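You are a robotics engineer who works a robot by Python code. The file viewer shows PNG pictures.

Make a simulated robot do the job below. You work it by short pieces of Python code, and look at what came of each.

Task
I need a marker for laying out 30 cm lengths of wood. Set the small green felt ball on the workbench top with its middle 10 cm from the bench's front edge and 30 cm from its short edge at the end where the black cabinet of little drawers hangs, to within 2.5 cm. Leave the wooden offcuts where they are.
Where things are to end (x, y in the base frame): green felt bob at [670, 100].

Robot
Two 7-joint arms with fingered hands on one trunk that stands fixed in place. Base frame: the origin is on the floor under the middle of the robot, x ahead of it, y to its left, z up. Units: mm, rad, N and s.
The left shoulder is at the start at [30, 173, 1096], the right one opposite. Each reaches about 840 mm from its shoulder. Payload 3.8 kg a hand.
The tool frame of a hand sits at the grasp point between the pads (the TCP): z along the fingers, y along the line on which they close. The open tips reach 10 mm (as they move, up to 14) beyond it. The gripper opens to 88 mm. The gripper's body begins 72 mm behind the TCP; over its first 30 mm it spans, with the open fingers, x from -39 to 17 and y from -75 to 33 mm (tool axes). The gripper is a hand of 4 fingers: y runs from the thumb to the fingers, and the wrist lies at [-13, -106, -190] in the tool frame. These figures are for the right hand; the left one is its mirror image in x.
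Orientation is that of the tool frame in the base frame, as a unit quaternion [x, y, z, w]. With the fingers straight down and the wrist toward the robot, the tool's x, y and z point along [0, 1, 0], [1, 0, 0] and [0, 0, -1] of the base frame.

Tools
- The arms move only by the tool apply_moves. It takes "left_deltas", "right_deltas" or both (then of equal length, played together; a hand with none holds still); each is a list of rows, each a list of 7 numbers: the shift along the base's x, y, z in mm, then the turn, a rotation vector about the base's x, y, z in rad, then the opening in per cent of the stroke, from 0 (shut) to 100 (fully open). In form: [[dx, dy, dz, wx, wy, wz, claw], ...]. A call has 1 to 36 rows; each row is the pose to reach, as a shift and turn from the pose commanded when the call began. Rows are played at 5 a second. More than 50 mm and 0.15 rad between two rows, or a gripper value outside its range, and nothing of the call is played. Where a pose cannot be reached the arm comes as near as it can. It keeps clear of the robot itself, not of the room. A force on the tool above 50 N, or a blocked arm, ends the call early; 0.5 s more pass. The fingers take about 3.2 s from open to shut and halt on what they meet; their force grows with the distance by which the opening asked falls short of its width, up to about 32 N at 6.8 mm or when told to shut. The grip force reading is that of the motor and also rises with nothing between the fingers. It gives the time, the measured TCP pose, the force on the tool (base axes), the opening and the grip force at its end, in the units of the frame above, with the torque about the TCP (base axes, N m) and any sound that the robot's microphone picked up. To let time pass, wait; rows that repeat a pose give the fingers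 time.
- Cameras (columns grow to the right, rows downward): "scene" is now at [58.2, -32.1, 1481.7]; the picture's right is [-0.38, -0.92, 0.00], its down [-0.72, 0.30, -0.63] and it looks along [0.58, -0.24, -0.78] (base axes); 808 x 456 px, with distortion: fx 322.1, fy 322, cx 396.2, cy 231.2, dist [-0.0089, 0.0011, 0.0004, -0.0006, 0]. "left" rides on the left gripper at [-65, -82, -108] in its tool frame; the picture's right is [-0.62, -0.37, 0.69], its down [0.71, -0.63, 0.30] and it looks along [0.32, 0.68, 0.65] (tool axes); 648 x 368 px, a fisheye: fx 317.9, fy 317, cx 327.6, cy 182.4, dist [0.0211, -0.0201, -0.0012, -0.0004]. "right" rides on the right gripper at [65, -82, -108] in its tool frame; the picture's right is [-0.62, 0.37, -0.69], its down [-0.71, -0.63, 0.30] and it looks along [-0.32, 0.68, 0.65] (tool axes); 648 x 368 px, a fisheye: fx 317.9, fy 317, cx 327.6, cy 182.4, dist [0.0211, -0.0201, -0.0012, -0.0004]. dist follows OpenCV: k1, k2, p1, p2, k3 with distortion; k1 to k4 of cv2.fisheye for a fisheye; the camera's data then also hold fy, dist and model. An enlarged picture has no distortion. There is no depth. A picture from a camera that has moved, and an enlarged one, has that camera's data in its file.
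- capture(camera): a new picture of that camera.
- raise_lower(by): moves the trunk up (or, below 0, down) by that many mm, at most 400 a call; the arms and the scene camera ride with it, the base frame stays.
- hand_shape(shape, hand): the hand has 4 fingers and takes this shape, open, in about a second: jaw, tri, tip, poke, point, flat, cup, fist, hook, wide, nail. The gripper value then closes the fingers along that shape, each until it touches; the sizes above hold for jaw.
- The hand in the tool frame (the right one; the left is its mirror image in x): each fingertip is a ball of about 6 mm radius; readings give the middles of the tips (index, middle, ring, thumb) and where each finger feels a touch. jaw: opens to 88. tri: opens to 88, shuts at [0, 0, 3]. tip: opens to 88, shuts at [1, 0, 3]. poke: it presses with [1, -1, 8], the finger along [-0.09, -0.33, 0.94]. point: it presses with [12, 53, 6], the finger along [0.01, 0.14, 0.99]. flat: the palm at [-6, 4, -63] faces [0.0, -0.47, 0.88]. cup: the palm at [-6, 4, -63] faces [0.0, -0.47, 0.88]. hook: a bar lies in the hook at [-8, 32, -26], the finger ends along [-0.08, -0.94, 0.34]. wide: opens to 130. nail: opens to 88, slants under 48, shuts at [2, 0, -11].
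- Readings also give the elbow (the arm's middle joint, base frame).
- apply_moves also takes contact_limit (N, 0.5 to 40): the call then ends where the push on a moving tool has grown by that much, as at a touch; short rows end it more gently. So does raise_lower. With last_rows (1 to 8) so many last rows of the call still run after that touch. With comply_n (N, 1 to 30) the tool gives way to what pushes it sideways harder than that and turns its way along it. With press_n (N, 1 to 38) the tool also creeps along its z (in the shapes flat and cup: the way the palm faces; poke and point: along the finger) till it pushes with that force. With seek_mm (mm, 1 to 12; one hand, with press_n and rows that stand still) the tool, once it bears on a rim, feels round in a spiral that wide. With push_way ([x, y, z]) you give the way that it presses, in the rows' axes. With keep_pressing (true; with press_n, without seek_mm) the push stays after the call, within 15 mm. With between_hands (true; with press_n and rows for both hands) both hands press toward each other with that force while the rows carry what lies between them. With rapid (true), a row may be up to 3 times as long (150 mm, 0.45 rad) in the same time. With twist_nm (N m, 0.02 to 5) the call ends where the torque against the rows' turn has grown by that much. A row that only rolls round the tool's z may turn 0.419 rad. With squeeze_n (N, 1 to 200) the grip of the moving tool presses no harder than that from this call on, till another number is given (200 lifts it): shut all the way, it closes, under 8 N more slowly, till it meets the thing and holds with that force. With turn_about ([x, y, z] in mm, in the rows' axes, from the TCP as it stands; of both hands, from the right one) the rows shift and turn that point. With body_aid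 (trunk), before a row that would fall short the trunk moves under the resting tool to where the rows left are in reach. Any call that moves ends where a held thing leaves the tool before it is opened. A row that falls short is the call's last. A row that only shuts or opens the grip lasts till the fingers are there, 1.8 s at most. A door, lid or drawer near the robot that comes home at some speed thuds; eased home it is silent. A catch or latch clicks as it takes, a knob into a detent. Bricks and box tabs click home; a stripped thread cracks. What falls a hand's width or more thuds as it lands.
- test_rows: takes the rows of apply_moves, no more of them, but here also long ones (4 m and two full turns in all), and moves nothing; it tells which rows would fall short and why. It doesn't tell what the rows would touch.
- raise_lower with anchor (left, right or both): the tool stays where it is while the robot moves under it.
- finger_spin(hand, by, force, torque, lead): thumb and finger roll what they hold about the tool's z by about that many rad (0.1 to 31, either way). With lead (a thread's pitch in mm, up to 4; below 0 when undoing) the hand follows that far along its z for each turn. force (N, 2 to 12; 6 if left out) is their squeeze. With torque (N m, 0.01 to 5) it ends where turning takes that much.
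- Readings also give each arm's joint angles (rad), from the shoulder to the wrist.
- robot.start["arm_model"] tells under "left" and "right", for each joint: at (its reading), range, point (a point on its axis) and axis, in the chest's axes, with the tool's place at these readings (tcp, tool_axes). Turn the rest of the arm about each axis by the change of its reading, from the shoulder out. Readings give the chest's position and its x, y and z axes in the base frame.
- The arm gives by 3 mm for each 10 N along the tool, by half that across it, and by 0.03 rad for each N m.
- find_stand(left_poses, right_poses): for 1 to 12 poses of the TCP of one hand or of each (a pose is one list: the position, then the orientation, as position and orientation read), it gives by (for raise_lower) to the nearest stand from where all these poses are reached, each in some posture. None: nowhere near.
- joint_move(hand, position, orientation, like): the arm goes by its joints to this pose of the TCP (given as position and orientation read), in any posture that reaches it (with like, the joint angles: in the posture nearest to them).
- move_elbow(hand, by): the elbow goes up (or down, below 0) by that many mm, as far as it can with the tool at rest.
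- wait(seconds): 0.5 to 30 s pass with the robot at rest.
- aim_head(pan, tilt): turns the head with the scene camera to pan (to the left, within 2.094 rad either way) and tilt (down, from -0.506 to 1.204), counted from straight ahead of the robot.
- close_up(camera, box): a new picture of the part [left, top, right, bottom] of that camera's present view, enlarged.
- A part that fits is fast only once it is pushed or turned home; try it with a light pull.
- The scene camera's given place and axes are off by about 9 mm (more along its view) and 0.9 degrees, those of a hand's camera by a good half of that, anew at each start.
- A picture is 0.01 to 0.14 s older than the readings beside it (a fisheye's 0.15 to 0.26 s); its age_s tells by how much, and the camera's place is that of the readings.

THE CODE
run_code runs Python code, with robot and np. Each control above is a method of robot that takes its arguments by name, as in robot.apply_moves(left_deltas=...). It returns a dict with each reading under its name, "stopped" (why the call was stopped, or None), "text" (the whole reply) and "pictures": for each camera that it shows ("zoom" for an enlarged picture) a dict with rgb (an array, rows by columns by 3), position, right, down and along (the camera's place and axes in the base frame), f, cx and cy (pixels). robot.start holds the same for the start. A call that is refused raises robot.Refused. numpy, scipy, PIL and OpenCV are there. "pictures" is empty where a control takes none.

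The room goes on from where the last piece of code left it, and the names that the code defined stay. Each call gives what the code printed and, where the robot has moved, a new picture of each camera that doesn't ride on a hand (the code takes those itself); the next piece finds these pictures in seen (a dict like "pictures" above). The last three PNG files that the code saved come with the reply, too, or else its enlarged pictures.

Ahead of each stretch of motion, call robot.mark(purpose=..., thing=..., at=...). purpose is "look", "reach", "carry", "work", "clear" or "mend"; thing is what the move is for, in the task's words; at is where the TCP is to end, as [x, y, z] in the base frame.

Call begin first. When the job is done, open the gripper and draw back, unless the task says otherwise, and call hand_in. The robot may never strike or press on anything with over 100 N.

Request:
begin()

```text
The code runs in /workdir/runs/start0.
clock: 0.0
left_position: [576.0, 161.7, 1056.1]
left_orientation: [0.707, 0.707, 0.0, 0.0]
left_ft_force: [-0.6, -0.7, -0.3]
left_wrist_torque: [0.02, 0.0, -0.01]
left_grip_width: 87.7
left_grasp_force: 0.1
left_shape: jaw
left_fingertips: [[-6.3, 48.8, 2.1], [9.3, 50.4, 3.3], [23.0, 50.3, -0.5], [-0.2, -49.4, 1.2]]
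left_joint angles: [-0.183, 0.454, -0.089, 1.696, -0.749, 0.464, 0.586]
left_elbow: [202.3, 243.3, 1365.3]
right_position: [472.7, -361.4, 981.8]
right_orientation: [0.707, 0.707, 0.001, 0.0]
right_ft_force: [-1.2, -0.4, 0.3]
right_wrist_torque: [0.0, 0.0, 0.01]
right_grip_width: 87.7
right_grasp_force: 0.1
right_shape: jaw
right_fingertips: [[5.1, 49.2, 1.7], [-9.5, 49.7, 2.7], [-23.6, 49.5, 0.5], [0.3, -48.9, 1.3]]
right_joint angles: [0.646, 0.276, 0.229, 1.988, -0.284, 0.169, -0.304]
right_elbow: [131.5, -339.9, 1355.9]
trunk travel left (down, up): [-103.0, 487.0]
chest position: [0.3, -0.1, 1096.7]
chest axes: [[1.0, 0.0, -0.0003], [0.0, 1.0, 0.0001], [0.0003, -0.0001, 1.0]]
head pan, tilt: [-0.391, 0.89]
at 0 s; pictures: scene
```

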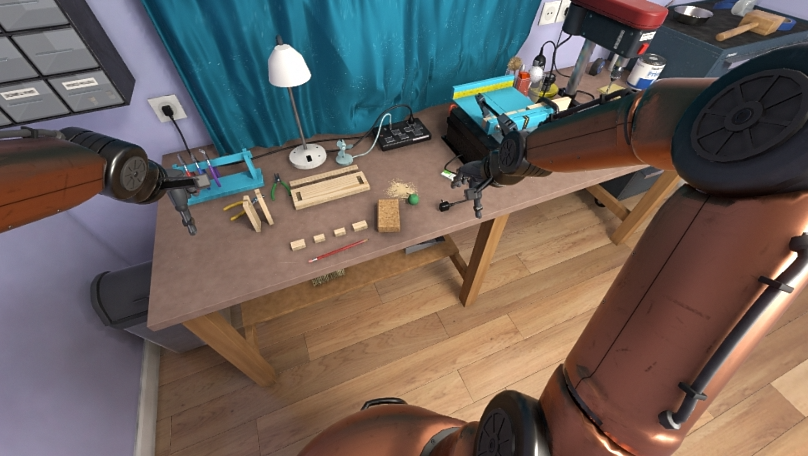

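```python
from PIL import Image
s=robot.start
print(s.keys())
p=s['pictures']['scene']
print({k:v for k,v in p.items() if k!='rgb'})
Image.fromarray(p['rgb']).resize((1616,912),Image.LANCZOS).save('s0.png')
z=robot.close_up(camera='scene',box=[345,160,480,250])
print(z['text'])
z0=z['pictures']['zoom'];print({k:v for k,v in z0.items() if k!='rgb'},z0['rgb'].shape)
Image.fromarray(z0['rgb']).save('z0.png')
z=robot.close_up(camera='scene',box=[130,150,430,345])
z1=z['pictures']['zoom'];print({k:v for k,v in z1.items() if k!='rgb'},z1['rgb'].shape)
Image.fromarray(z1['rgb']).save('z1.png')
print(s['arm_model'])
```

```text
dict_keys(['stopped', 'text', 'clock', 'left_position', 'left_orientation', 'left_ft_force', 'left_wrist_torque', 'left_grip_width', 'left_grasp_force', 'left_shape', 'left_fingertips', 'left_joint angles', 'left_elbow', 'right_position', 'right_orientation', 'right_ft_force', 'right_wrist_torque', 'right_grip_width', 'right_grasp_force', 'right_shape', 'right_fingertips', 'right_joint angles', 'right_elbow', 'trunk travel left (down, up)', 'chest position', 'chest axes', 'head pan, tilt', 'pictures', 'arm_model'])
{'position': array([  58.2,  -32.1, 1481.7]), 'right': array([-0.3811, -0.9245,  0.    ]), 'down': array([-0.7184,  0.2961, -0.6295]), 'along': array([ 0.5819, -0.2399, -0.777 ]), 'f': 322.1, 'cx': 396.2, 'cy': 231.2, 'fy': 322.0, 'dist': array([-0.0089,  0.0011,  0.0004, -0.0006,  0.    ]), 'model': 'radial', 'age_s': 0.017}
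5.05 times; it has an f, cx and cy of its own
{'position': array([  58.2,  -32.1, 1481.7]), 'right': array([-0.3811, -0.9245,  0.    ]), 'down': array([-0.7184,  0.2961, -0.6295]), 'along': array([ 0.5819, -0.2399, -0.777 ]), 'f': 1626.9, 'cx': 321.2, 'cy': 360.3, 'age_s': 0.017} (455, 808, 3)
{'position': array([  58.2,  -32.1, 1481.7]), 'right': array([-0.3811, -0.9245,  0.    ]), 'down': array([-0.7184,  0.2961, -0.6295]), 'along': array([ 0.5819, -0.2399, -0.777 ]), 'f': 747.6, 'cx': 675.1, 'cy': 189.7, 'age_s': 0.017} (455, 808, 3)
{'left': {'at': [-0.18256, 0.45344, -0.08866, 1.69576, -0.7491, 0.46426, 0.58695], 'range': [[-2.25147, 2.25147], [-1.46608, 2.05949], [-2.56563, 2.56563], [0.03491, 2.56563], [-2.86234, 2.86234], [-2.00713, 2.00713], [-3.00197, 3.00197]], 'point': [[29.7, 119.3, -148.3], [29.7, 173.5, 0.3], [71.4, 196.1, 84.6], [200.4, 241.0, 267.7], [299.1, 224.6, 250.1], [468.3, 174.4, 151.1], [510.4, 174.4, 95.2]], 'axis': [[-0.0003, 0.343, 0.9394], [0.1816, 0.9238, -0.3372], [-0.4306, -0.2336, -0.8718], [0.1027, 0.947, -0.3045], [-0.8361, 0.248, 0.4894], [0.4422, 0.8326, 0.3335], [-0.6022, 0.0, 0.7984]], 'slides': [False, False, False, False, False, False, False], 'tcp': [574.3, 161.8, -38.7], 'tool_axes': [[0.0, 1.0, 0.0], [1.0, 0.0, 0.0004], [0.0004, 0.0, -1.0]]}, 'right': {'at': [0.64595, 0.27524, 0.22899, 1.98723, -0.28519, 0.1693, -0.30351], 'range': [[-2.25147, 2.25147], [-1.46608, 2.05949], [-2.56563, 2.56563], [0.03491, 2.56563], [-2.86234, 2.86234], [-2.00713, 2.00713], [-3.00197, 3.00197]], 'point': [[29.7, -119.2, -148.3], [29.7, -173.4, 0.3], [50.7, -220.2, 82.3], [131.0, -338.9, 260.2], [219.5, -363.2, 216.5], [365.6, -373.4, 76.8], [407.7, -373.4, 20.9]], 'axis': [[0.0003, 0.3428, -0.9394], [0.6019, 0.7501, 0.2739], [0.2168, -0.4837, 0.848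], [0.4118, 0.8329, 0.3698], [0.7218, -0.0504, -0.6903], [0.2386, 0.9543, 0.1798], [0.602, 0.0, -0.7985]], 'slides': [False, False, False, False, False, False, False], 'tcp': [471.5, -360.8, -112.9], 'tool_axes': [[0.0, 1.0, -0.0001], [1.0, 0.0, 0.0002], [0.0002, -0.0001, -1.0]]}}
at 0 s; pictures: s0.png, z0.png, z1.png
```

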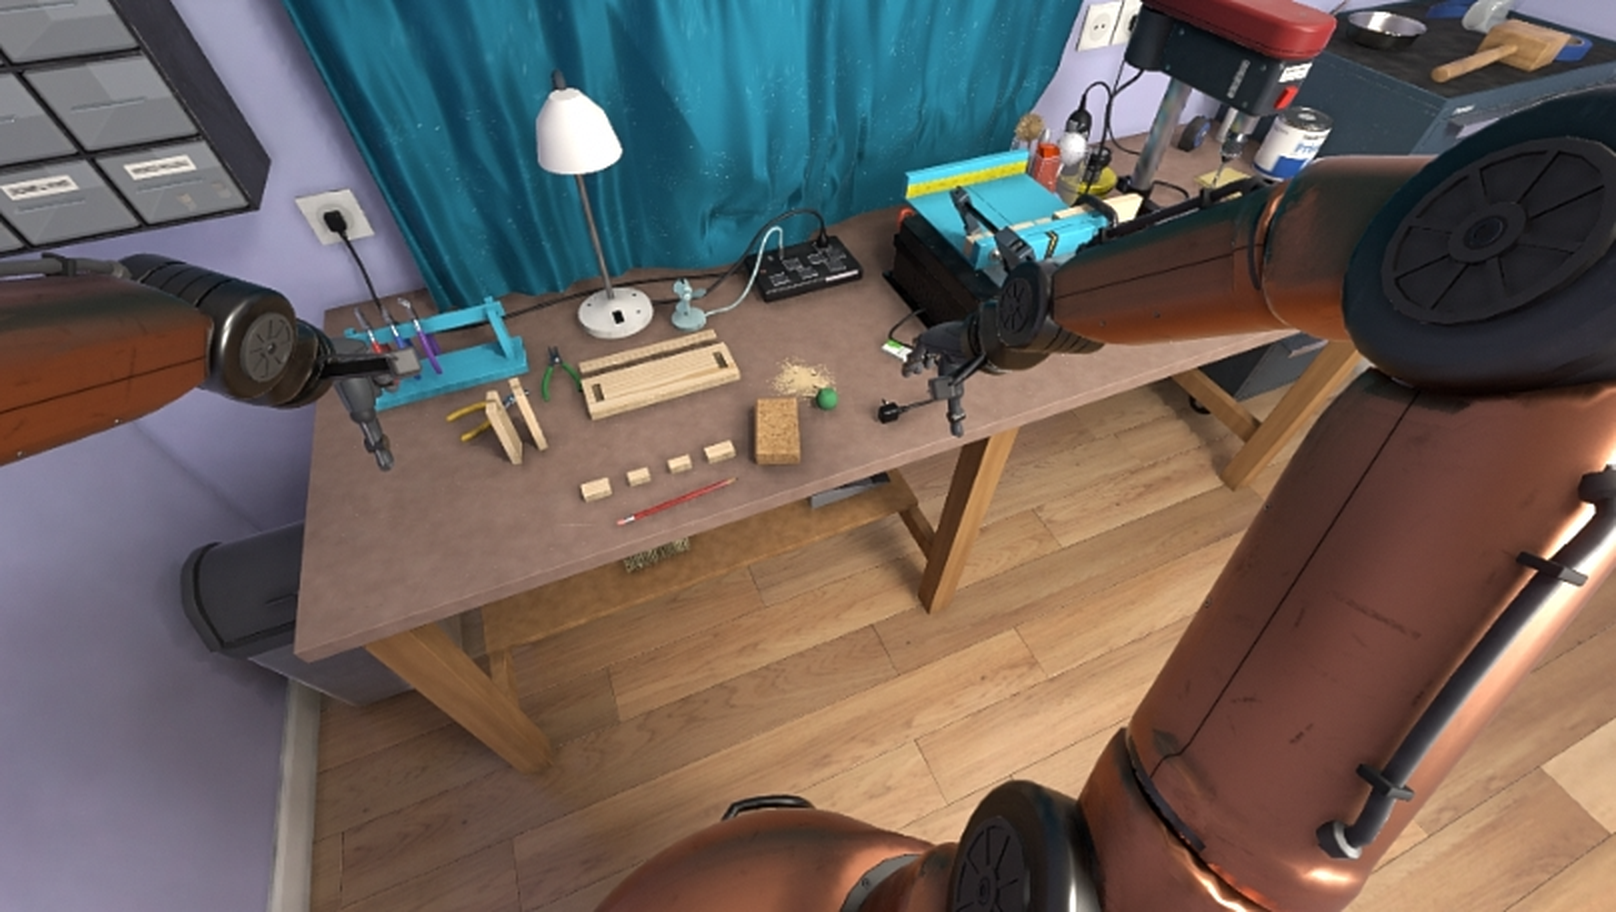

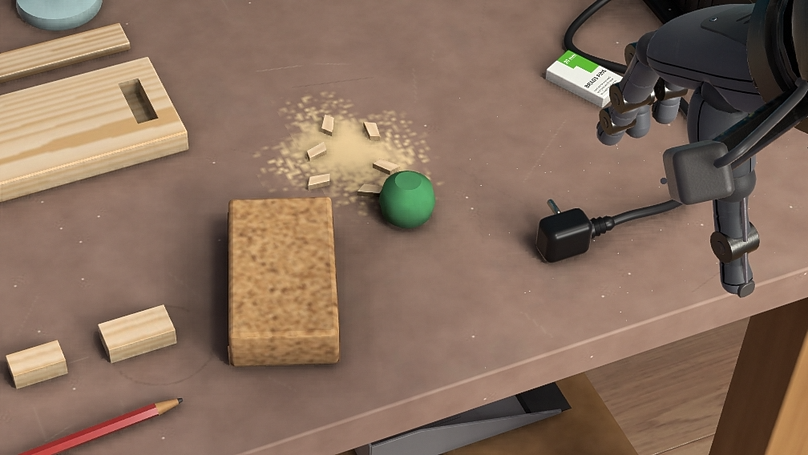

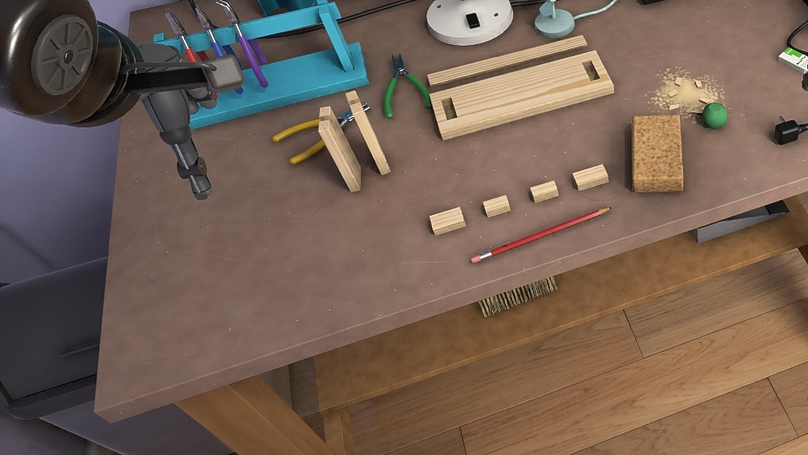

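```python
cl=robot.capture(camera='left')['pictures']['left'];cr=robot.capture(camera='right')['pictures']['right']
for n,c in (('l',cl),('r',cr)):
    print({k:v for k,v in c.items() if k!='rgb'})
    Image.fromarray(c['rgb']).resize((1296,736),Image.LANCZOS).save(n+'0.png')
```

```text
{'position': array([ 492.6,   96.7, 1165. ]), 'right': array([-0.3689, -0.6202, -0.6924]), 'down': array([-0.6294,  0.7148, -0.305 ]), 'along': array([ 0.684 ,  0.3233, -0.6539]), 'f': 317.9, 'cx': 327.6, 'cy': 182.4, 'fy': 317.0, 'dist': array([ 0.0211, -0.0201, -0.0012, -0.0004]), 'model': 'fisheye', 'age_s': 0.207}
{'position': array([ 390.6, -295.6, 1090.9]), 'right': array([ 0.3698, -0.6188,  0.6931]), 'down': array([-0.6292, -0.7156, -0.3032]), 'along': array([ 0.6836, -0.324 , -0.654 ]), 'f': 317.9, 'cx': 327.6, 'cy': 182.4, 'fy': 317.0, 'dist': array([ 0.0211, -0.0201, -0.0012, -0.0004]), 'model': 'fisheye', 'age_s': 0.221}
at 0 s; pictures: l0.png, r0.png
```

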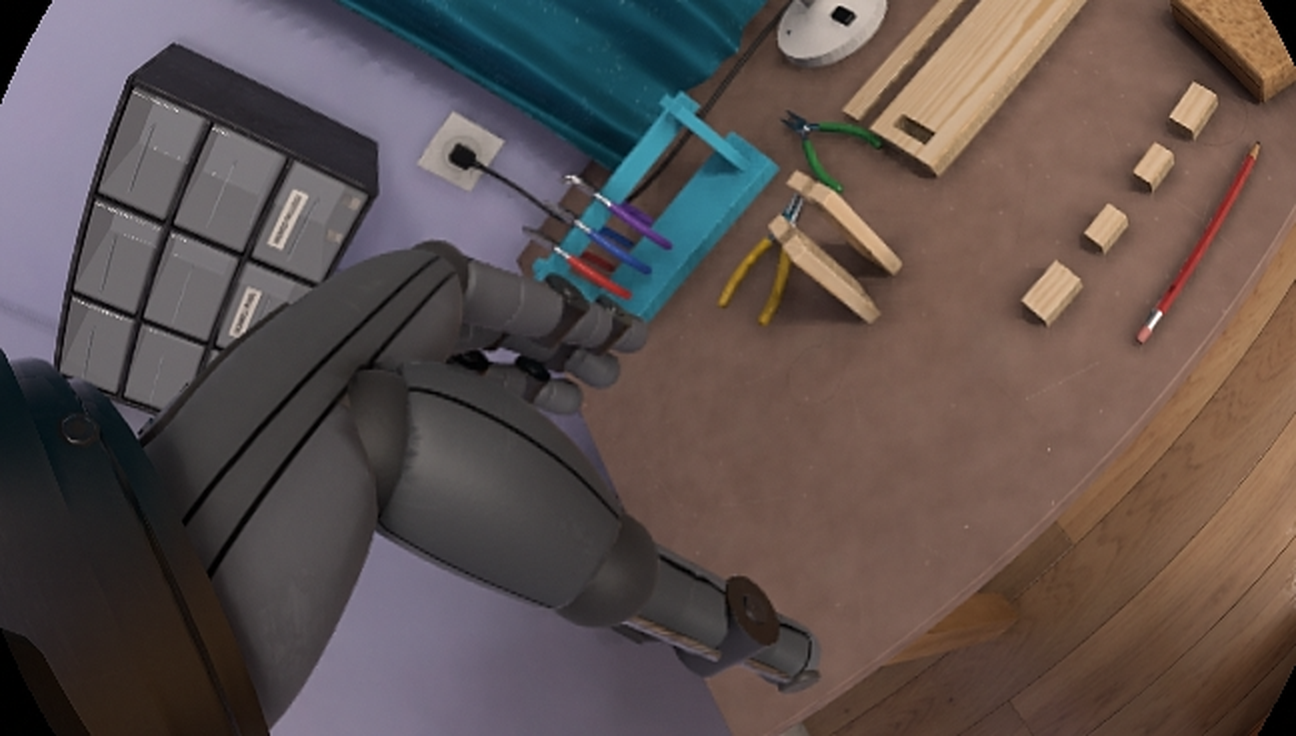

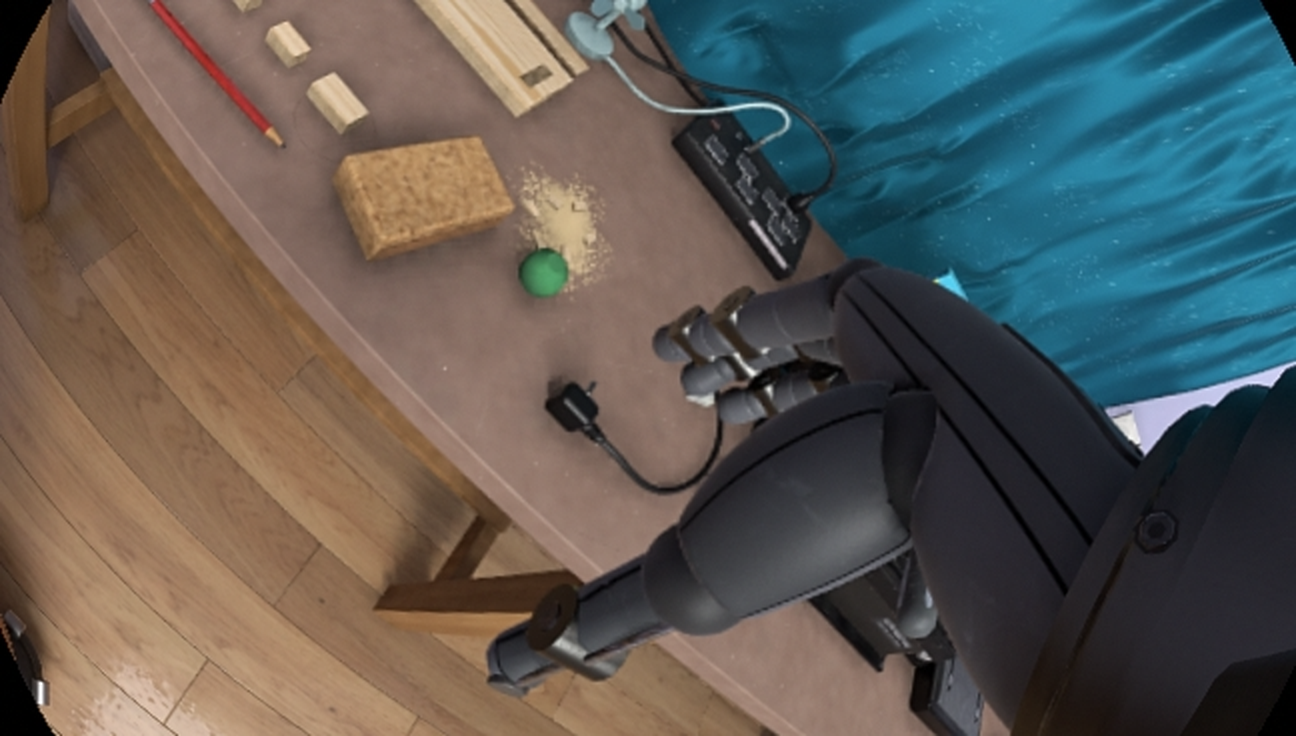

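```python
import cv2
def ray(c,u,v):
    K=np.array([[c['f'],0,c['cx']],[0,c.get('fy',c['f']),c['cy']],[0,0,1.]])
    pt=np.array([[[u,v]]],float)
    if c.get('model')=='fisheye': x,y=cv2.fisheye.undistortPoints(pt,K,np.array(c['dist'],float))[0,0]
    elif 'dist' in c: x,y=cv2.undistortPoints(pt,K,np.array(c['dist'],float))[0,0]
    else: x,y=(u-c['cx'])/c['f'],(v-c['cy'])/c['f']
    d=x*np.array(c['right'])+y*np.array(c['down'])+np.array(c['along'])
    return np.array(c['position'],float),d/np.linalg.norm(d)
def tri(*rs):
    A=sum(np.eye(3)-np.outer(d,d) for o,d in rs);b=sum((np.eye(3)-np.outer(d,d))@o for o,d in rs)
    P=np.linalg.solve(A,b)
    return P.round(1),[round(float(np.linalg.norm(np.cross(P-o,d))),1) for o,d in rs]
def onz(r,z):
    o,d=r;return (o+d*(z-o[2])/d[2]).round(1)
h=lambda c,u,v: ray(c,(u-.5)/2,(v-.5)/2)
print('ball',tri(ray(z0,407,200),h(cr,544,273)))
print('tip',tri(ray(z0,183,400),h(cr,284,147),h(cl,1259,142)))
print('tip',tri(h(cr,284,147),h(cl,1259,142)))
print('eraser',tri(ray(z1,472,261),h(cl,1141,341)))
print('plugpin',tri(ray(z0,551,201),h(cr,594,384)))
print('board',tri(ray(z1,443,139),h(cl,936,177)))
print('board',tri(ray(z0,188,149),h(cr,518,117)))
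zr=robot.close_up(camera='right',box=[210,70,350,170])['pictures']['zoom']
Image.fromarray(zr['rgb']).save('zr.png');print({k:v for k,v in zr.items() if k!='rgb'})
zb=robot.close_up(camera='scene',box=[385,180,440,215])['pictures']['zoom']
Image.fromarray(zb['rgb']).save('zb.png');print({k:v for k,v in zb.items() if k!='rgb'})
```

```text
ball (array([ 666.1, -336.9,  800.8]), [4.2, 4.2])
tip (array([ 614.2, -170.5,  757.4]), [9.1, 4.8, 6.5])
tip (array([ 616.6, -167.9,  762.4]), [2.8, 2.8])
eraser (array([6.111e+02, 4.000e-01, 7.350e+02]), [3.5, 3.5])
plugpin (array([ 597. , -390.1,  844.4]), [4.4, 4.4])
board (array([844.9,  -6.4, 716.6]), [5.2, 5.2])
board (array([ 782. , -240.3,  774.1]), [3.6, 3.6])
{'position': array([ 390.6, -295.6, 1090.9]), 'right': array([ 0.3698, -0.6188,  0.6931]), 'down': array([-0.6292, -0.7156, -0.3032]), 'along': array([ 0.6836, -0.324 , -0.654 ]), 'f': 1356.8, 'cx': 547.8, 'cy': 613.3, 'age_s': 0.221}
{'position': array([  58.2,  -32.1, 1481.7]), 'right': array([-0.3811, -0.9245,  0.    ]), 'down': array([-0.7184,  0.2961, -0.6295]), 'along': array([ 0.5819, -0.2399, -0.777 ]), 'f': 4179.6, 'cx': 192.0, 'cy': 665.5, 'age_s': 0.017}
at 0 s; pictures: zr.png, zb.png
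```

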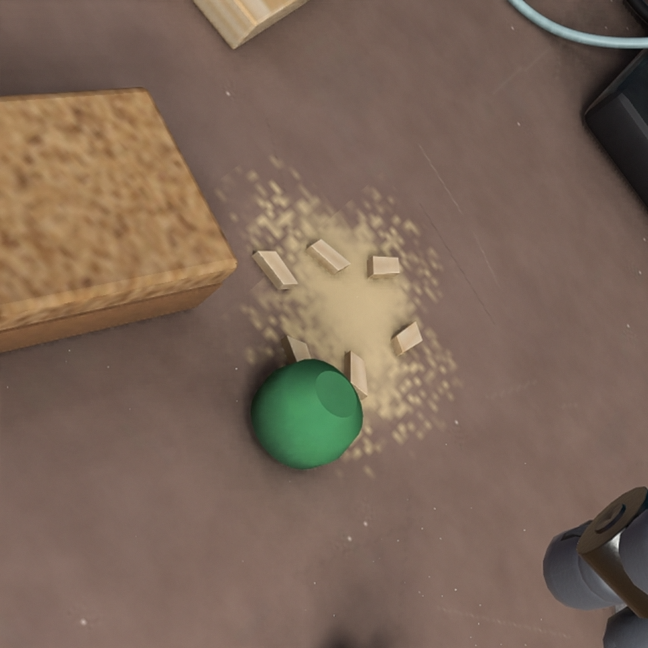

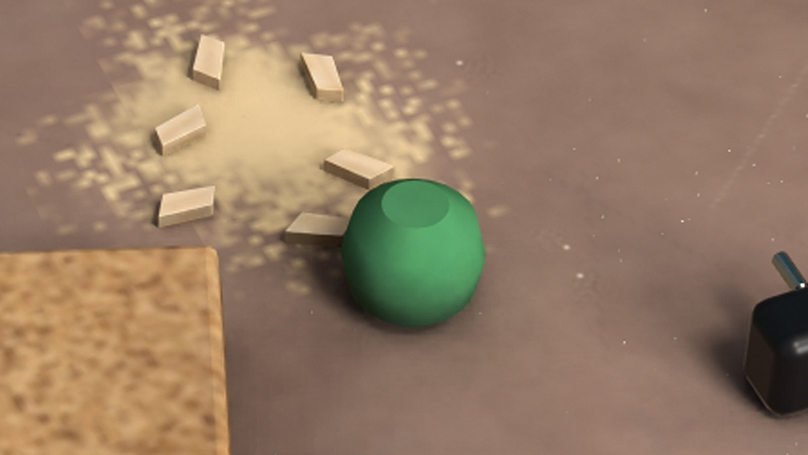

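```python
def cu(cam,box,name):
    z=robot.close_up(camera=cam,box=box)['pictures']['zoom']
    if name: Image.fromarray(z['rgb']).save(name+'.png')
    return z
sA=cu('scene',[275,195,410,271],'sA')
lA=cu('left',[470,10,648,188],'lA')
rA=cu('right',[60,0,220,160],'rA')
for zt in (740,760,780):
    print(zt,'corner',onz(ray(z1,95,411),zt),'leftedge',onz(ray(z1,131,12),zt),'front',onz(ray(z0,808,265),zt),onz(ray(z0,270,455),zt))
```

```text
740 corner [570.2 403.  740. ] leftedge [1275.9  396.5  740. ] front [ 569.2 -567.1  740. ] [ 561.5 -208.6  740. ]
760 corner [556.4 391.3 760. ] leftedge [1243.1  385.   760. ] front [ 555.5 -552.7  760. ] [ 547.9 -203.8  760. ]
780 corner [542.6 379.5 780. ] leftedge [1210.3  373.4  780. ] front [ 541.7 -538.3  780. ] [ 534.3 -199.   780. ]
at 0 s; pictures: sA.png, lA.png, rA.png
```

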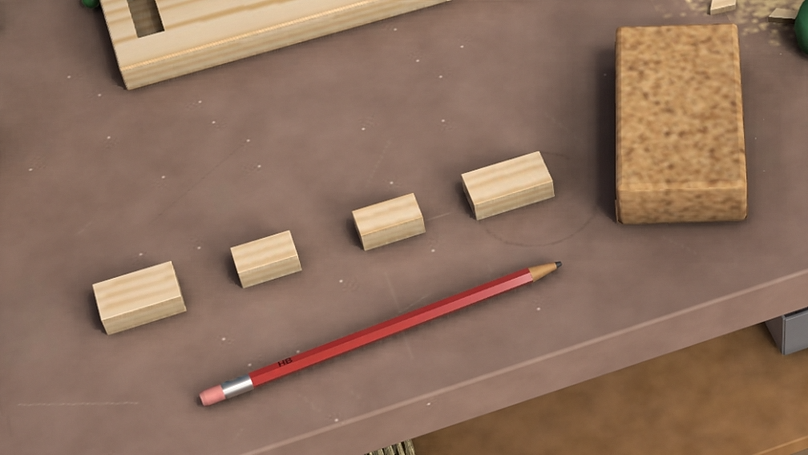

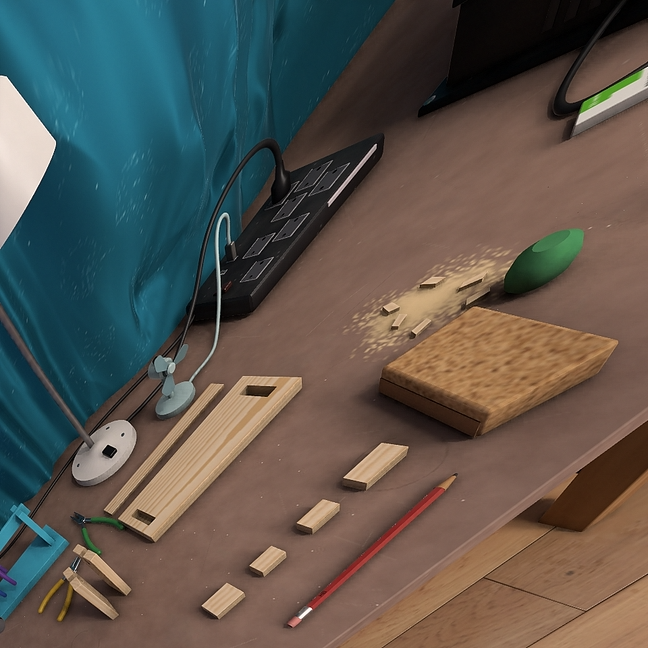

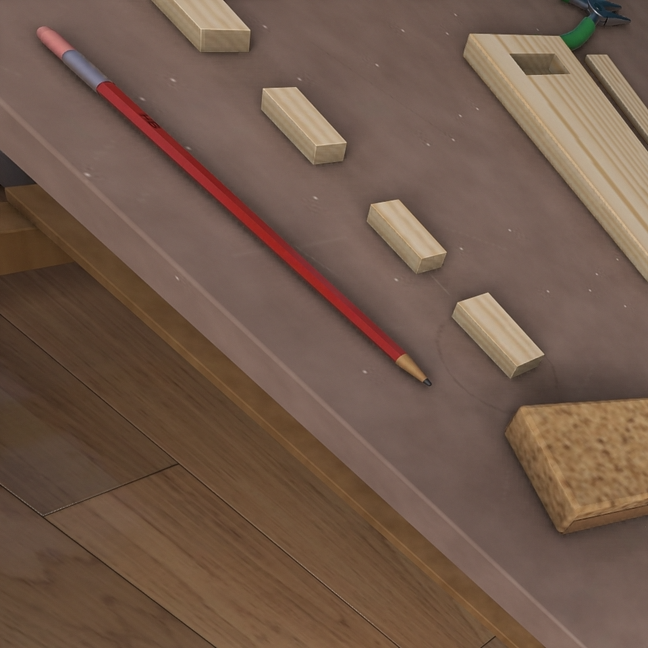

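```python
from scipy.optimize import least_squares
from scipy.spatial.transform import Rotation as R
S,L,Rr=0,1,2
obs={ # name:(height over the top or None, [(cam, pic,u,v)])
'balltop':(None,[(S,zb,415,204),(Rr,zr,336,394),(L,lA,551,241)]),
'ball':(None,[(S,zb,413,253),(Rr,zr,307,413),(L,lA,543,262)]),
'tip':(3.6,[(S,sA,561,264),(L,lA,457,474),(Rr,rA,431,385)]),
'eras':(3.6,[(S,sA,201,400),(L,lA,290,625),(Rr,rA,41,31)]),
'b4r':(0,[(S,sA,554,196),(L,lA,407,454),(Rr,rA,511,378)]),
'b4l':(0,[(S,sA,477,220),(L,lA,364,490),(Rr,rA,452,317)]),
'b3r':(0,[(S,sA,425,232),(L,lA,339,510),(Rr,rA,418,274)]),
'b3l':(0,[(S,sA,364,251),(L,lA,310,533),(Rr,rA,367,222)]),
'b2r':(0,[(S,sA,301,270),(L,lA,286,556),(Rr,rA,314,165)]),
'b2l':(0,[(S,sA,243,288),(L,lA,263,577),(Rr,rA,261,108)]),
'b1r':(0,[(S,sA,186,310),(L,lA,244,597),(Rr,rA,200,52)]),
'b1l':(0,[(S,sA,107,335),(L,lA,218,619)]),
'bdl':(0,[(S,sA,127,90),(L,lA,153,542),(Rr,rA,463,55)]),
'bdr':(0,[(S,z0,188,149),(L,lA,301,389),(Rr,zr,234,48)]),
'corkBR':(None,[(S,zb,215,247),(Rr,zr,236,264),(L,lA,475,307)]),
'corkBL':(None,[(S,sA,618,27),(Rr,zr,146,89),(L,lA,383,367)]),
'corkFR':(None,[(S,sA,746,187),(L,lA,618,342)]),
'corkFL':(None,[(S,sA,617,190),(L,lA,486,418),(Rr,rA,521,407)]),
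'sp1':(0,[(S,sA,538,309),(Rr,rA,365,372)]),
'sp2':(0,[(S,sA,433,251),(Rr,rA,396,280)]),
'sp3':(0,[(S,sA,341,281),(Rr,rA,315,198)]),
'sp4':(0,[(S,sA,336,420),(Rr,rA,87,175)]),
'sp5':(0,[(S,zb,566,247),(Rr,zr,365,523)]),
'sp6':(0,[(S,zb,580,275),(Rr,zr,349,538)]),
'sp7':(0,[(S,zb,459,63),(Rr,zr,456,422)]),
}
names=list(obs)
rays={n:[(k,)+ray(c,u,v) for k,c,u,v in obs[n][1]] for n in names}
def cor(x,k,r):
    o,d=r;return o+x[6*k:6*k+3],R.from_rotvec(x[6*k+3:6*k+6]).apply(d)
def res(x,edges=False):
    r=[]
    for k,(sp,sa) in enumerate(((6,.009),(3.2,.005),(3.2,.005))):
        r+=list(x[6*k:6*k+3]/sp)+list(x[6*k+3:6*k+6]/sa)
    for i,n in enumerate(names):
        P=x[19+3*i:22+3*i]
        if obs[n][0] is not None: r.append((P[2]-x[18]-obs[n][0])/.5)
        for k,o,d in rays[n]:
            o,d=cor(x,k,(o,d));e=(P-o)/np.linalg.norm(P-o)
            r+=list(np.cross(e,d)/(.0007 if k==0 else .0012))
    if edges:
        o,d=cor(x,0,ray(z1,95,411));P=o+d*(x[18]-o[2])/d[2];r+=[(P[0]-570)/3,(P[1]-400)/3]
        o,d=cor(x,0,ray(z0,808,265));P=o+d*(x[18]-o[2])/d[2];r+=[(P[0]-570)/3]
    return np.array(r)
x0=np.r_[np.zeros(18),745,np.concatenate([onz(rays[n][0][1:],750) for n in names])]
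for e in (False,True):
    sol=least_squares(res,x0,args=(e,),loss='soft_l1',x_scale='jac');X=sol.x
    sd=np.sqrt(np.diag(np.linalg.inv(sol.jac.T@sol.jac)))
    np.set_printoptions(suppress=True,precision=3)
    print(sol.cost,X[:18].reshape(3,6),'top',X[18],sd[18])
    for i,n in enumerate(names):print(n,X[19+3*i:22+3*i].round(1),sd[19+3*i:22+3*i].round(1))
    print('corner',onz(cor(X,0,ray(z1,95,411)),X[18]),onz(cor(X,0,ray(z1,131,12)),X[18]),onz(cor(X,0,ray(z0,808,265)),X[18]))
```

```text
22.68115545099929 [[ 5.742 -3.654 -2.635  0.005 -0.012  0.006]
 [-0.56   3.337 -0.659 -0.006  0.001 -0.002]
 [-0.641 -1.587  1.464  0.001 -0.008 -0.001]] top 758.4165437580358 5.578108679692742
balltop [ 705.7 -345.4  787.8] [4.9 4.1 5.5]
ball [ 705.  -345.   772.7] [4.9 4.2 5.7]
tip [ 618.1 -169.   762. ] [3.8 3.3 5.6]
eras [605.5   5.5 762.5] [3.7 3.8 5.6]
b4r [ 661.9 -180.3  758.7] [4.2 3.3 5.6]
b4l [ 662.4 -140.6  758.3] [4.2 3.3 5.6]
b3r [ 664.6 -115.6  758.5] [4.2 3.3 5.6]
b3l [665.  -85.1 758.3] [4.2 3.4 5.6]
b2r [664.5 -54.6 758.5] [4.2 3.5 5.6]
b2l [664.3 -25.7 758.4] [4.2 3.6 5.6]
b1r [661.3   2.1 758.3] [4.2 3.8 5.6]
b1l [661.4  38.5 758.4] [4.2 4.  5.6]
bdl [815.    0.4 758.3] [6.  4.  5.6]
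bdr [ 814.2 -239.6  758.3] [6.  3.7 5.6]
corkBR [ 711.6 -296.4  786.3] [4.9 3.8 5.4]
corkBL [ 733.4 -240.9  786. ] [5.  3.5 5.4]
corkFR [ 611.8 -261.2  783.9] [3.9 3.6 5.5]
corkFL [ 632.3 -203.4  784.4] [4.  3.3 5.4]
sp1 [ 599.5 -151.1  758.4] [3.6 3.2 5.6]
sp2 [ 651.7 -115.5  758.4] [4.1 3.3 5.6]
sp3 [650.6 -70.  758.4] [4.1 3.4 5.6]
sp4 [575.1 -47.8 758.4] [3.4 3.5 5.6]
sp5 [ 705.2 -386.5  758.4] [4.9 4.5 5.6]
sp6 [ 695.2 -385.4  758.4] [4.8 4.5 5.6]
sp7 [ 775.3 -390.   758.4] [5.7 4.6 5.6]
corner [573.  398.7 758.4] [1280.5  401.7  758.4] [ 574.7 -551.2  758.4]
23.3162500494281 [[ 4.575 -3.63  -2.344  0.006 -0.011  0.006]
 [-2.243  3.978 -0.684 -0.006  0.002 -0.003]
 [-2.432 -0.901  1.41   0.002 -0.007 -0.001]] top 758.6616443965172 3.7742575585194795
balltop [ 702.8 -344.3  787.9] [3.  3.7 3.8]
ball [ 702.1 -343.9  772.9] [3.  3.7 3.9]
tip [ 615.5 -168.1  762.3] [2.3 2.8 3.8]
eras [603.    6.2 762.7] [2.2 2.3 3.8]
b4r [ 659.2 -179.4  759. ] [2.4 2.9 3.8]
b4l [ 659.7 -139.7  758.5] [2.4 2.7 3.8]
b3r [ 661.9 -114.8  758.7] [2.4 2.6 3.8]
b3l [662.3 -84.3 758.5] [2.4 2.5 3.8]
b2r [661.9 -53.8 758.7] [2.4 2.5 3.8]
b2l [661.6 -25.  758.7] [2.4 2.4 3.8]
b1r [658.7   2.8 758.5] [2.4 2.4 3.8]
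b1l [658.8  39.2 758.7] [2.4 2.3 3.8]
bdl [812.    1.  758.6] [3.2 2.5 3.9]
bdr [ 811.  -238.6  758.5] [3.3 3.3 3.8]
corkBR [ 708.7 -295.4  786.4] [2.9 3.4 3.8]
corkBL [ 730.6 -239.9  786.1] [2.9 3.2 3.8]
corkFR [ 609.1 -260.3  784.1] [2.5 3.3 3.8]
corkFL [ 629.6 -202.5  784.6] [2.4 2.9 3.8]
sp1 [ 596.9 -150.2  758.6] [2.2 2.7 3.8]
sp2 [ 649.  -114.7  758.6] [2.4 2.6 3.8]
sp3 [648.  -69.2 758.7] [2.4 2.5 3.8]
sp4 [572.6 -47.  758.6] [2.1 2.4 3.8]
sp5 [ 702.2 -385.2  758.7] [3.  4.  3.8]
sp6 [ 692.1 -384.2  758.7] [2.9 4.  3.8]
sp7 [ 772.  -388.6  758.6] [3.4 4.2 3.8]
corner [570.9 399.3 758.7] [1276.8  401.8  758.7] [ 571.8 -549.7  758.7]
at 0 s; pictures: none, as the robot has not moved
```

```python
ZT=X[18]
sc=lambda c,u,v: cor(X,0,ray(c,u,v)); rc=lambda c,u,v: cor(X,2,ray(c,u,v)); lc=lambda c,u,v: cor(X,1,ray(c,u,v))
print('chips',[onz(sc(zb,*p),ZT+4) for p in [(286,232),(300,213),(345,235),(323,165),(338,150),(395,167),(370,180)]])
print('chip h',tri(sc(zb,181,127),rc(zr,329,254),lc(lA,399,319)),tri(sc(zb,322,73),rc(zr,408,335),lc(lA,431,281)))
print('standing boards',onz(sc(z1,355,191),ZT),onz(sc(z1,386,175),ZT),tri(sc(z1,324,126),cor(X,1,h(cl,787,240))),tri(sc(z1,325,109),cor(X,1,h(cl,776,223))))
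print('plug',onz(sc(z0,551,201),ZT+10),onz(sc(z0,563,235),ZT+15))
print('diam',143/zb['f']*np.linalg.norm(X[22:25]-zb['position']))
R0=R.from_quat(s['right_orientation']);P0=np.array(s['right_position'])
def row(P,yaw,g,P0=P0,y0=0): return list(np.array(P)-P0)+[0,0,yaw-y0,g]
for ya,yb in ((-.4,.5),(-.3,.4),(0,0)):
    t=robot.test_rows(right_deltas=[row([690,-340,860],ya,65),row([703,-344,778],ya,65),row([703,-344,840],ya,40),row([685,-120,845],(ya+yb)/2,40),row([670,100,830],yb,40),row([670,100,778],yb,40),row([670,100,850],yb,60),row([600,0,900],yb,60)])
    print(t['text'])
```

```text
chips [array([ 729.5, -322.8,  762.7]), array([ 734.2, -328.5,  762.7]), array([ 723.1, -335.7,  762.7]), array([ 747.5, -340.3,  762.7]), array([ 751. , -345.8,  762.7]), array([ 740.1, -356.4,  762.7]), array([ 738.2, -348.9,  762.7])]
chip h (array([ 774.6, -313.4,  762.2]), [0.4, 0.5, 0.9]) (array([ 780.5, -353.8,  761. ]), [0.6, 0.5, 0.8])
standing boards [766.6 119.7 758.7] [778.6  79.7 758.7] (array([792.8, 119.4, 854.5]), [3.3, 3.3]) (array([802.8, 113.8, 866.8]), [0.0, 0.0])
plug [ 670.8 -426.8  768.7] [ 638.1 -417.5  773.7]
diam 34.45558145916965
every row is in reach
right fingertips at the last pose, as now bent (base frame): [[640.0, 28.0, 899.0], [647.0, 17.0, 898.0], [654.0, 4.0, 901.0], [555.0, -23.0, 900.0]]
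every row is in reach
right fingertips at the last pose, as now bent (base frame): [[642.0, 24.0, 899.0], [649.0, 12.0, 898.0], [654.0, -1.0, 901.0], [553.0, -19.0, 900.0]]
every row is in reach
right fingertips at the last pose, as now bent (base frame): [[648.0, 6.0, 899.0], [649.0, -8.0, 898.0], [649.0, -22.0, 901.0], [549.0, 1.0, 900.0]]
at 0 s; pictures: scene
```

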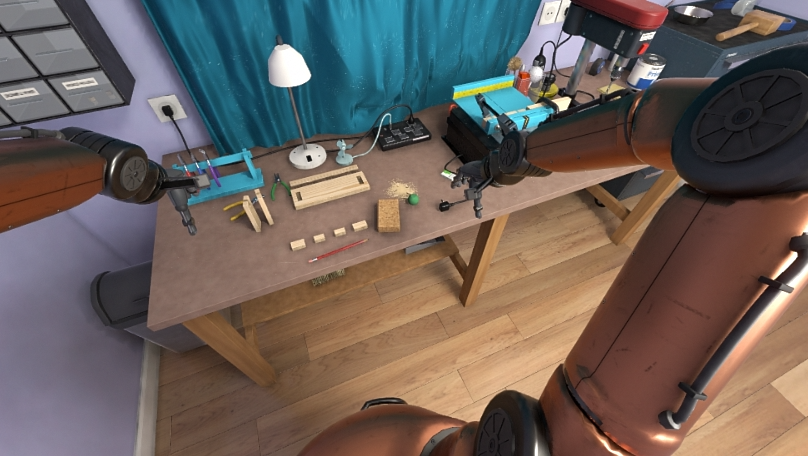

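```python
from scipy.interpolate import CubicSpline, PchipInterpolator
cmd={'P':P0.copy(),'yaw':0.,'g':100.}
def bez(pts,t):
    pts=[np.array(p,float) for p in pts]
    while len(pts)>1: pts=[a*(1-t)+b*t for a,b in zip(pts,pts[1:])]
    return pts[0]
def plan(ctrl,yaw,g,n):
    rows=[]
    for i in range(1,n+1):
        t=i/n;e=.5-.5*np.cos(np.pi*t)
        P=bez([cmd['P']]+ctrl,e)
        rows.append([float(v) for v in list(P-cmd['P'])+[0,0,(yaw-cmd['yaw'])*e,cmd['g']+(g-cmd['g'])*t]])
    return rows
def go(ctrl,yaw,g,n,**kw):
    r=robot.apply_moves(right_deltas=plan(ctrl,yaw,g,n),**kw)
    cmd.update(P=np.array(ctrl[-1],float),yaw=yaw,g=g)
    if r['stopped']: cmd['P']=np.array(r['right_position'],float)
    print(r['text']);return r
robot.mark(purpose='reach',thing='green felt ball',at=[703,-343,778])
r=robot.hand_shape(shape='tri',hand='right');print(r['right_fingertips'],r['right_position'])
r=go([[680,-345,950],[702,-342,828]],-.4,66,12)
c1=robot.capture(camera='right')['pictures']['right']
Image.fromarray(c1['rgb']).resize((1296,736),Image.LANCZOS).save('r1.png')
```

```text
[[6.6, 49.0, 1.8], [-7.0, 49.9, 3.1], [-20.4, -6.1, -43.7], [0.3, -48.9, 1.3]] [472.6, -361.4, 981.8]
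clock: 3.8
left_position: [576.0, 161.8, 1056.1]
left_orientation: [0.707, 0.707, 0.0, 0.0]
left_ft_force: [0.8, 0.4, 0.7]
left_wrist_torque: [-0.02, -0.01, 0.01]
left_grip_width: 87.7
left_grasp_force: 0.2
left_shape: jaw
left_fingertips: [[-6.3, 48.8, 2.1], [9.3, 50.4, 3.3], [23.0, 50.3, -0.5], [-0.2, -49.4, 1.2]]
left_joint angles: [-0.182, 0.454, -0.089, 1.696, -0.749, 0.464, 0.586]
left_elbow: [202.3, 243.3, 1365.3]
right_position: [702.2, -341.1, 829.5]
right_orientation: [0.834, 0.552, 0.0, -0.002]
right_ft_force: [0.1, 0.1, -0.2]
right_wrist_torque: [-0.03, -0.01, 0.0]
right_grip_width: 55.7
right_grasp_force: 0.0
right_shape: tri
right_fingertips: [[6.8, 34.8, 4.1], [-7.3, 33.9, 3.1], [-21.6, -5.8, -47.4], [0.2, -34.3, 1.9]]
right_joint angles: [0.119, 1.213, -0.37, 0.883, -0.255, 0.358, 0.374]
right_elbow: [341.3, -248.9, 1156.3]
right joints allow a turn about the tool's z of: [0.698, -0.698]
trunk travel left (down, up): [-103.0, 487.0]
chest position: [0.4, -0.1, 1096.7]
chest axes: [[1.0, 0.0, -0.0003], [0.0, 1.0, 0.0001], [0.0003, -0.0001, 1.0]]
head pan, tilt: [-0.391, 0.89]
at 4 s; pictures: scene, r1.png
```

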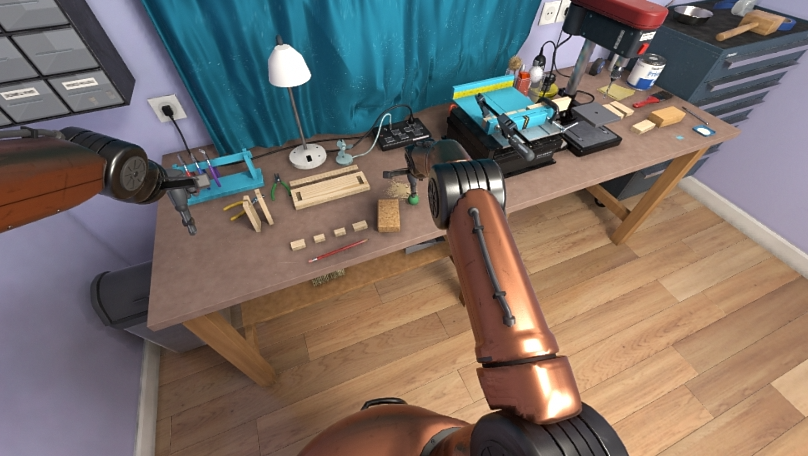

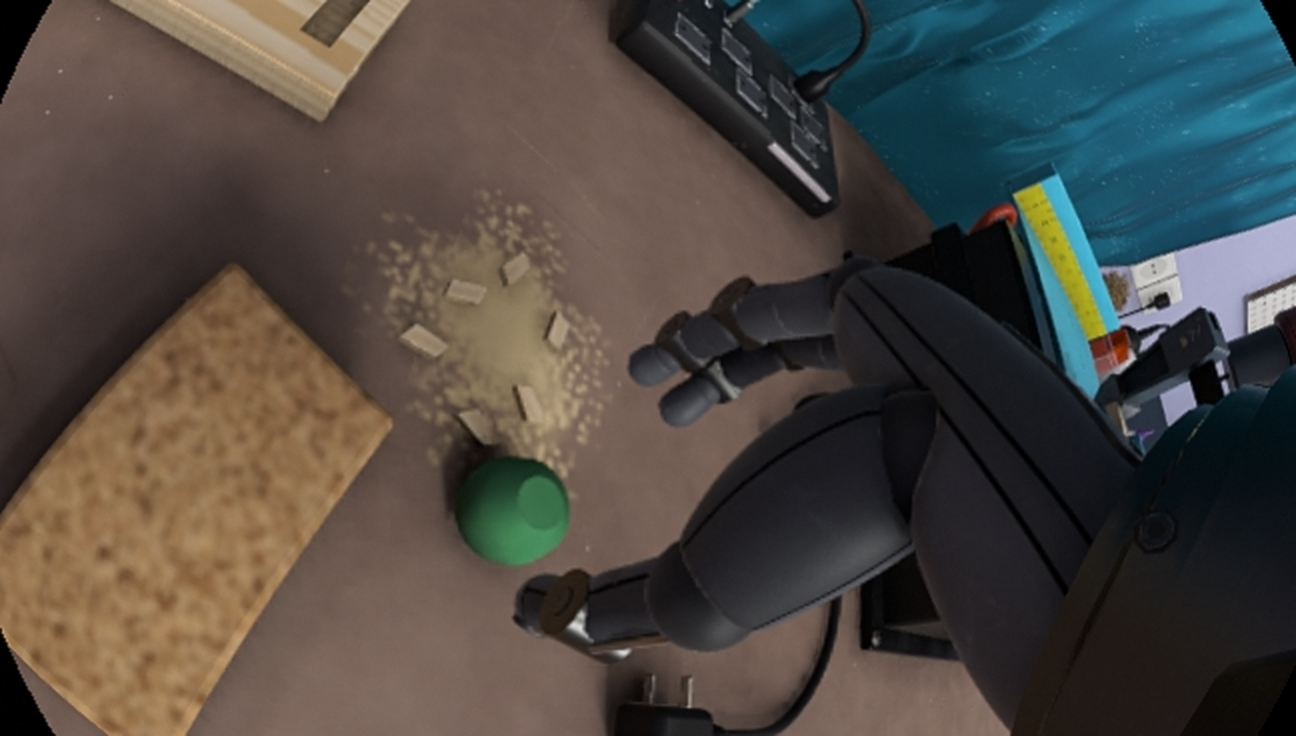

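```python
z2=cu('right',[200,150,380,330],'z2')
print({k:v for k,v in z2.items() if k!='rgb'})
def proj(c,P):
    d=np.array(P)-c['position'];return np.array([c['cx']+c['f']*(d@c['right'])/(d@c['along']),c['cy']+c['f']*(d@c['down'])/(d@c['along'])]).round(1)
Rn=R.from_quat(r['right_orientation']);Pn=np.array(r['right_position'])
print([proj(z2,Pn+Rn.apply(t)) for t in r['right_fingertips']])
def rc2(rr,Rn):
    D=Rn*R0.inv();o,d=rr
    return o+D.apply(X[12:15]),R.from_rotvec(D.apply(X[15:18])).apply(d)
print('top raw',onz(h(c1,539,501),788),'cor',onz(rc2(h(c1,539,501),Rn),788))
print('ctr raw',onz(h(c1,513,511),773.5),'cor',onz(rc2(h(c1,513,511),Rn),773.5))
print(tri(rc2(h(c1,539,501),Rn),rc(zr,336,394),sc(zb,415,204),lc(lA,551,241)))
print(tri(rc2(h(c1,321,122),Rn),rc(zr,234,48),sc(z0,188,149),lc(lA,301,389)))
print(tri(rc2(h(c1,392,424),Rn),rc(zr,236,264),sc(zb,215,247),lc(lA,475,307)))
```

```text
{'position': array([ 651.4, -249.6,  937.7]), 'right': array([ 0.099, -0.718,  0.689]), 'down': array([-0.859, -0.411, -0.305]), 'along': array([ 0.502, -0.561, -0.658]), 'f': 1013.6, 'cx': 465.3, 'cy': 109.4, 'age_s': 0.219}
[array([477.5, 117.5]), array([529.9, 177. ]), array([805.6, 375.6]), array([321.4, 503.6])]
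top raw [ 703.  -340.1  788. ] cor [ 702.  -341.3  788. ]
ctr raw [ 702.  -340.4  773.5] cor [ 701.1 -341.6  773.5]
(array([ 702.7, -343.7,  787.7]), [1.9, 0.6, 0.7, 0.6])
(array([ 810.7, -238.4,  758. ]), [1.2, 1.0, 0.7, 0.5])
(array([ 708.1, -294.8,  786.7]), [1.2, 0.5, 1.1, 0.4])
at 4 s; pictures: z2.png
```

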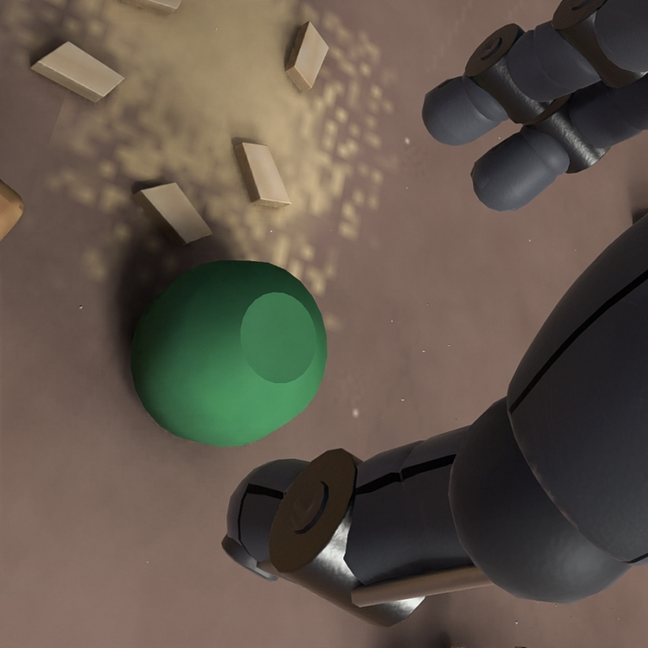

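```python
z3=cu('scene',[375,162,455,212],'z3')
tips=[Pn+Rn.apply(t) for t in r['right_fingertips']]
def corcam(c,x,k):
    Q=R.from_rotvec(x[6*k+3:6*k+6]);c=dict(c);c['position']=c['position']+x[6*k:6*k+3]
    for a in('right','down','along'):c[a]=Q.apply(c[a])
    return c
print([proj(corcam(z3,X,0),t) for t in tips],[proj(z3,t) for t in tips])
extra={'balltop':ray(z2,278,338),'ball':ray(z2,230,352),'bdr':h(c1,321,122),'corkBR':h(c1,392,424),'corkBL':h(c1,234,264),'sp5':ray(z2,356,413)}
for n,rr in extra.items():
    i=names.index(n);P=X[19+3*i:22+3*i];print(n,P,onz(rc2(rr,Rn),P[2]))
del extra['sp5']
D=Rn*R0.inv()
def cor2(x,rr):
    o,d=rr;return o+D.apply(x[12:15]),R.from_rotvec(D.apply(x[15:18])).apply(d)
def res2(x,tp):
    r_=list(res(x,True))
    for n,rr in extra.items():
        i=names.index(n);P=x[19+3*i:22+3*i];o,d=cor2(x,rr);r_+=list(np.cross((P-o)/np.linalg.norm(P-o),d)/.003)
    if tp:
        for P,uv in ((tips[0],(453,115)),(tips[1],(502,180)),(tips[3],(272,505))):
            o,d=cor2(x,ray(z2,*uv));r_+=list(np.cross(P-o,d)/1.0)
    return np.array(r_)
for tp in (0,1):
    so=least_squares(res2,X,args=(tp,),loss='soft_l1',x_scale='jac');print(so.cost,so.x[:18].reshape(3,6),so.x[18:25])
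    print([proj(corcam(z3,so.x,0),t) for t in tips])
```

```text
[array([361.7, 156.7]), array([404.1, 156.5]), array([458.9, 118.1]), array([385.1, 296.5])] [array([333.1, 128.4]), array([375.4, 128.3]), array([430.2,  89.8]), array([356.4, 267.4])]
balltop [ 702.792 -344.29   787.94 ] [ 701.2 -342.2  787.9]
ball [ 702.062 -343.861  772.877] [ 700.9 -341.9  772.9]
bdr [ 810.967 -238.647  758.519] [ 808.8 -238.   758.5]
corkBR [ 708.703 -295.362  786.434] [ 707.5 -293.8  786.4]
corkBL [ 730.573 -239.921  786.075] [ 728.8 -239.   786.1]
sp5 [ 702.155 -385.244  758.657] [ 701.2 -383.1  758.7]
24.524855615027924 [[ 6.24  -2.055 -2.04   0.005 -0.009  0.007]
 [-1.958  4.94  -1.475 -0.006  0.003 -0.001]
 [-0.642 -0.468  2.392  0.002 -0.002  0.001]] [ 758.305  703.065 -342.966  787.445  702.596 -342.651  772.159]
[array([365.8, 155.1]), array([408.3, 154.9]), array([463.6, 116.8]), array([389.4, 295.1])]
27.193239509003384 [[ 7.27  -3.685 -0.135  0.005 -0.008  0.006]
 [-1.346  3.624 -0.567 -0.008  0.002 -0.003]
 [ 0.495 -2.263  4.768  0.002 -0.     0.001]] [ 760.327  703.084 -344.873  789.846  702.6   -344.562  774.579]
[array([360.5, 161.8]), array([403. , 161.6]), array([458., 124.]), array([383.9, 302.1])]
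at 4 s; pictures: z3.png
```

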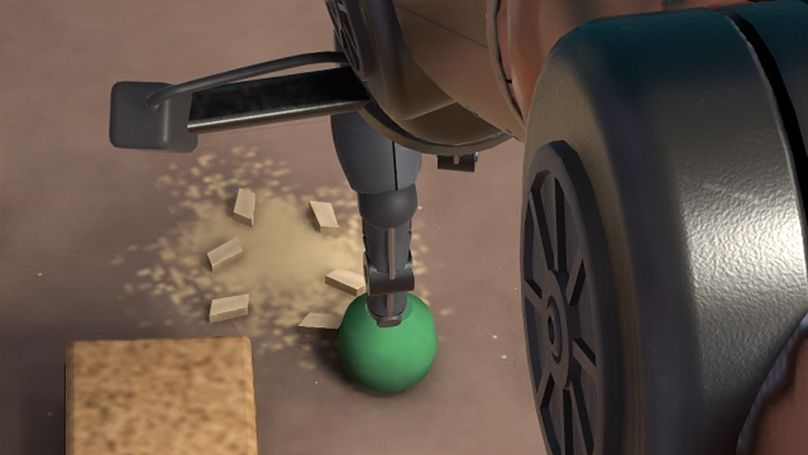

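```python
robot.mark(purpose='reach',thing='green felt ball',at=[702,-343,777])
r=go([[702.3,-343,776.5]],-.4,60,5)
z4=cu('right',[220,140,400,320],'z4')
```

```text
clock: 5.4
left_position: [576.0, 161.9, 1056.1]
left_orientation: [0.707, 0.707, 0.0, 0.0]
left_ft_force: [0.5, -0.4, 0.4]
left_wrist_torque: [-0.03, 0.0, -0.05]
left_grip_width: 87.7
left_grasp_force: 0.1
left_shape: jaw
left_fingertips: [[-6.3, 48.8, 2.1], [9.3, 50.4, 3.3], [23.0, 50.3, -0.5], [-0.2, -49.4, 1.2]]
left_joint angles: [-0.182, 0.454, -0.089, 1.696, -0.749, 0.464, 0.586]
left_elbow: [202.3, 243.3, 1365.3]
right_position: [701.1, -342.5, 776.9]
right_orientation: [0.834, 0.552, 0.0, -0.002]
right_ft_force: [0.0, 0.6, -0.3]
right_wrist_torque: [0.02, 0.0, 0.0]
right_grip_width: 52.6
right_grasp_force: 0.1
right_shape: tri
right_fingertips: [[7.0, 32.4, 4.1], [-7.2, 32.4, 3.0], [-21.6, -5.8, -47.4], [-0.8, -32.6, 2.0]]
right_joint angles: [0.168, 1.34, -0.368, 0.782, -0.248, 0.323, 0.379]
right_elbow: [343.1, -249.4, 1108.3]
right joints allow a turn about the tool's z of: [0.524, -0.524]
trunk travel left (down, up): [-103.0, 487.0]
chest position: [0.4, 0.0, 1096.7]
chest axes: [[1.0, 0.0, -0.0003], [0.0, 1.0, 0.0], [0.0003, 0.0, 1.0]]
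head pan, tilt: [-0.391, 0.89]
at 5 s; pictures: scene, z4.png
```

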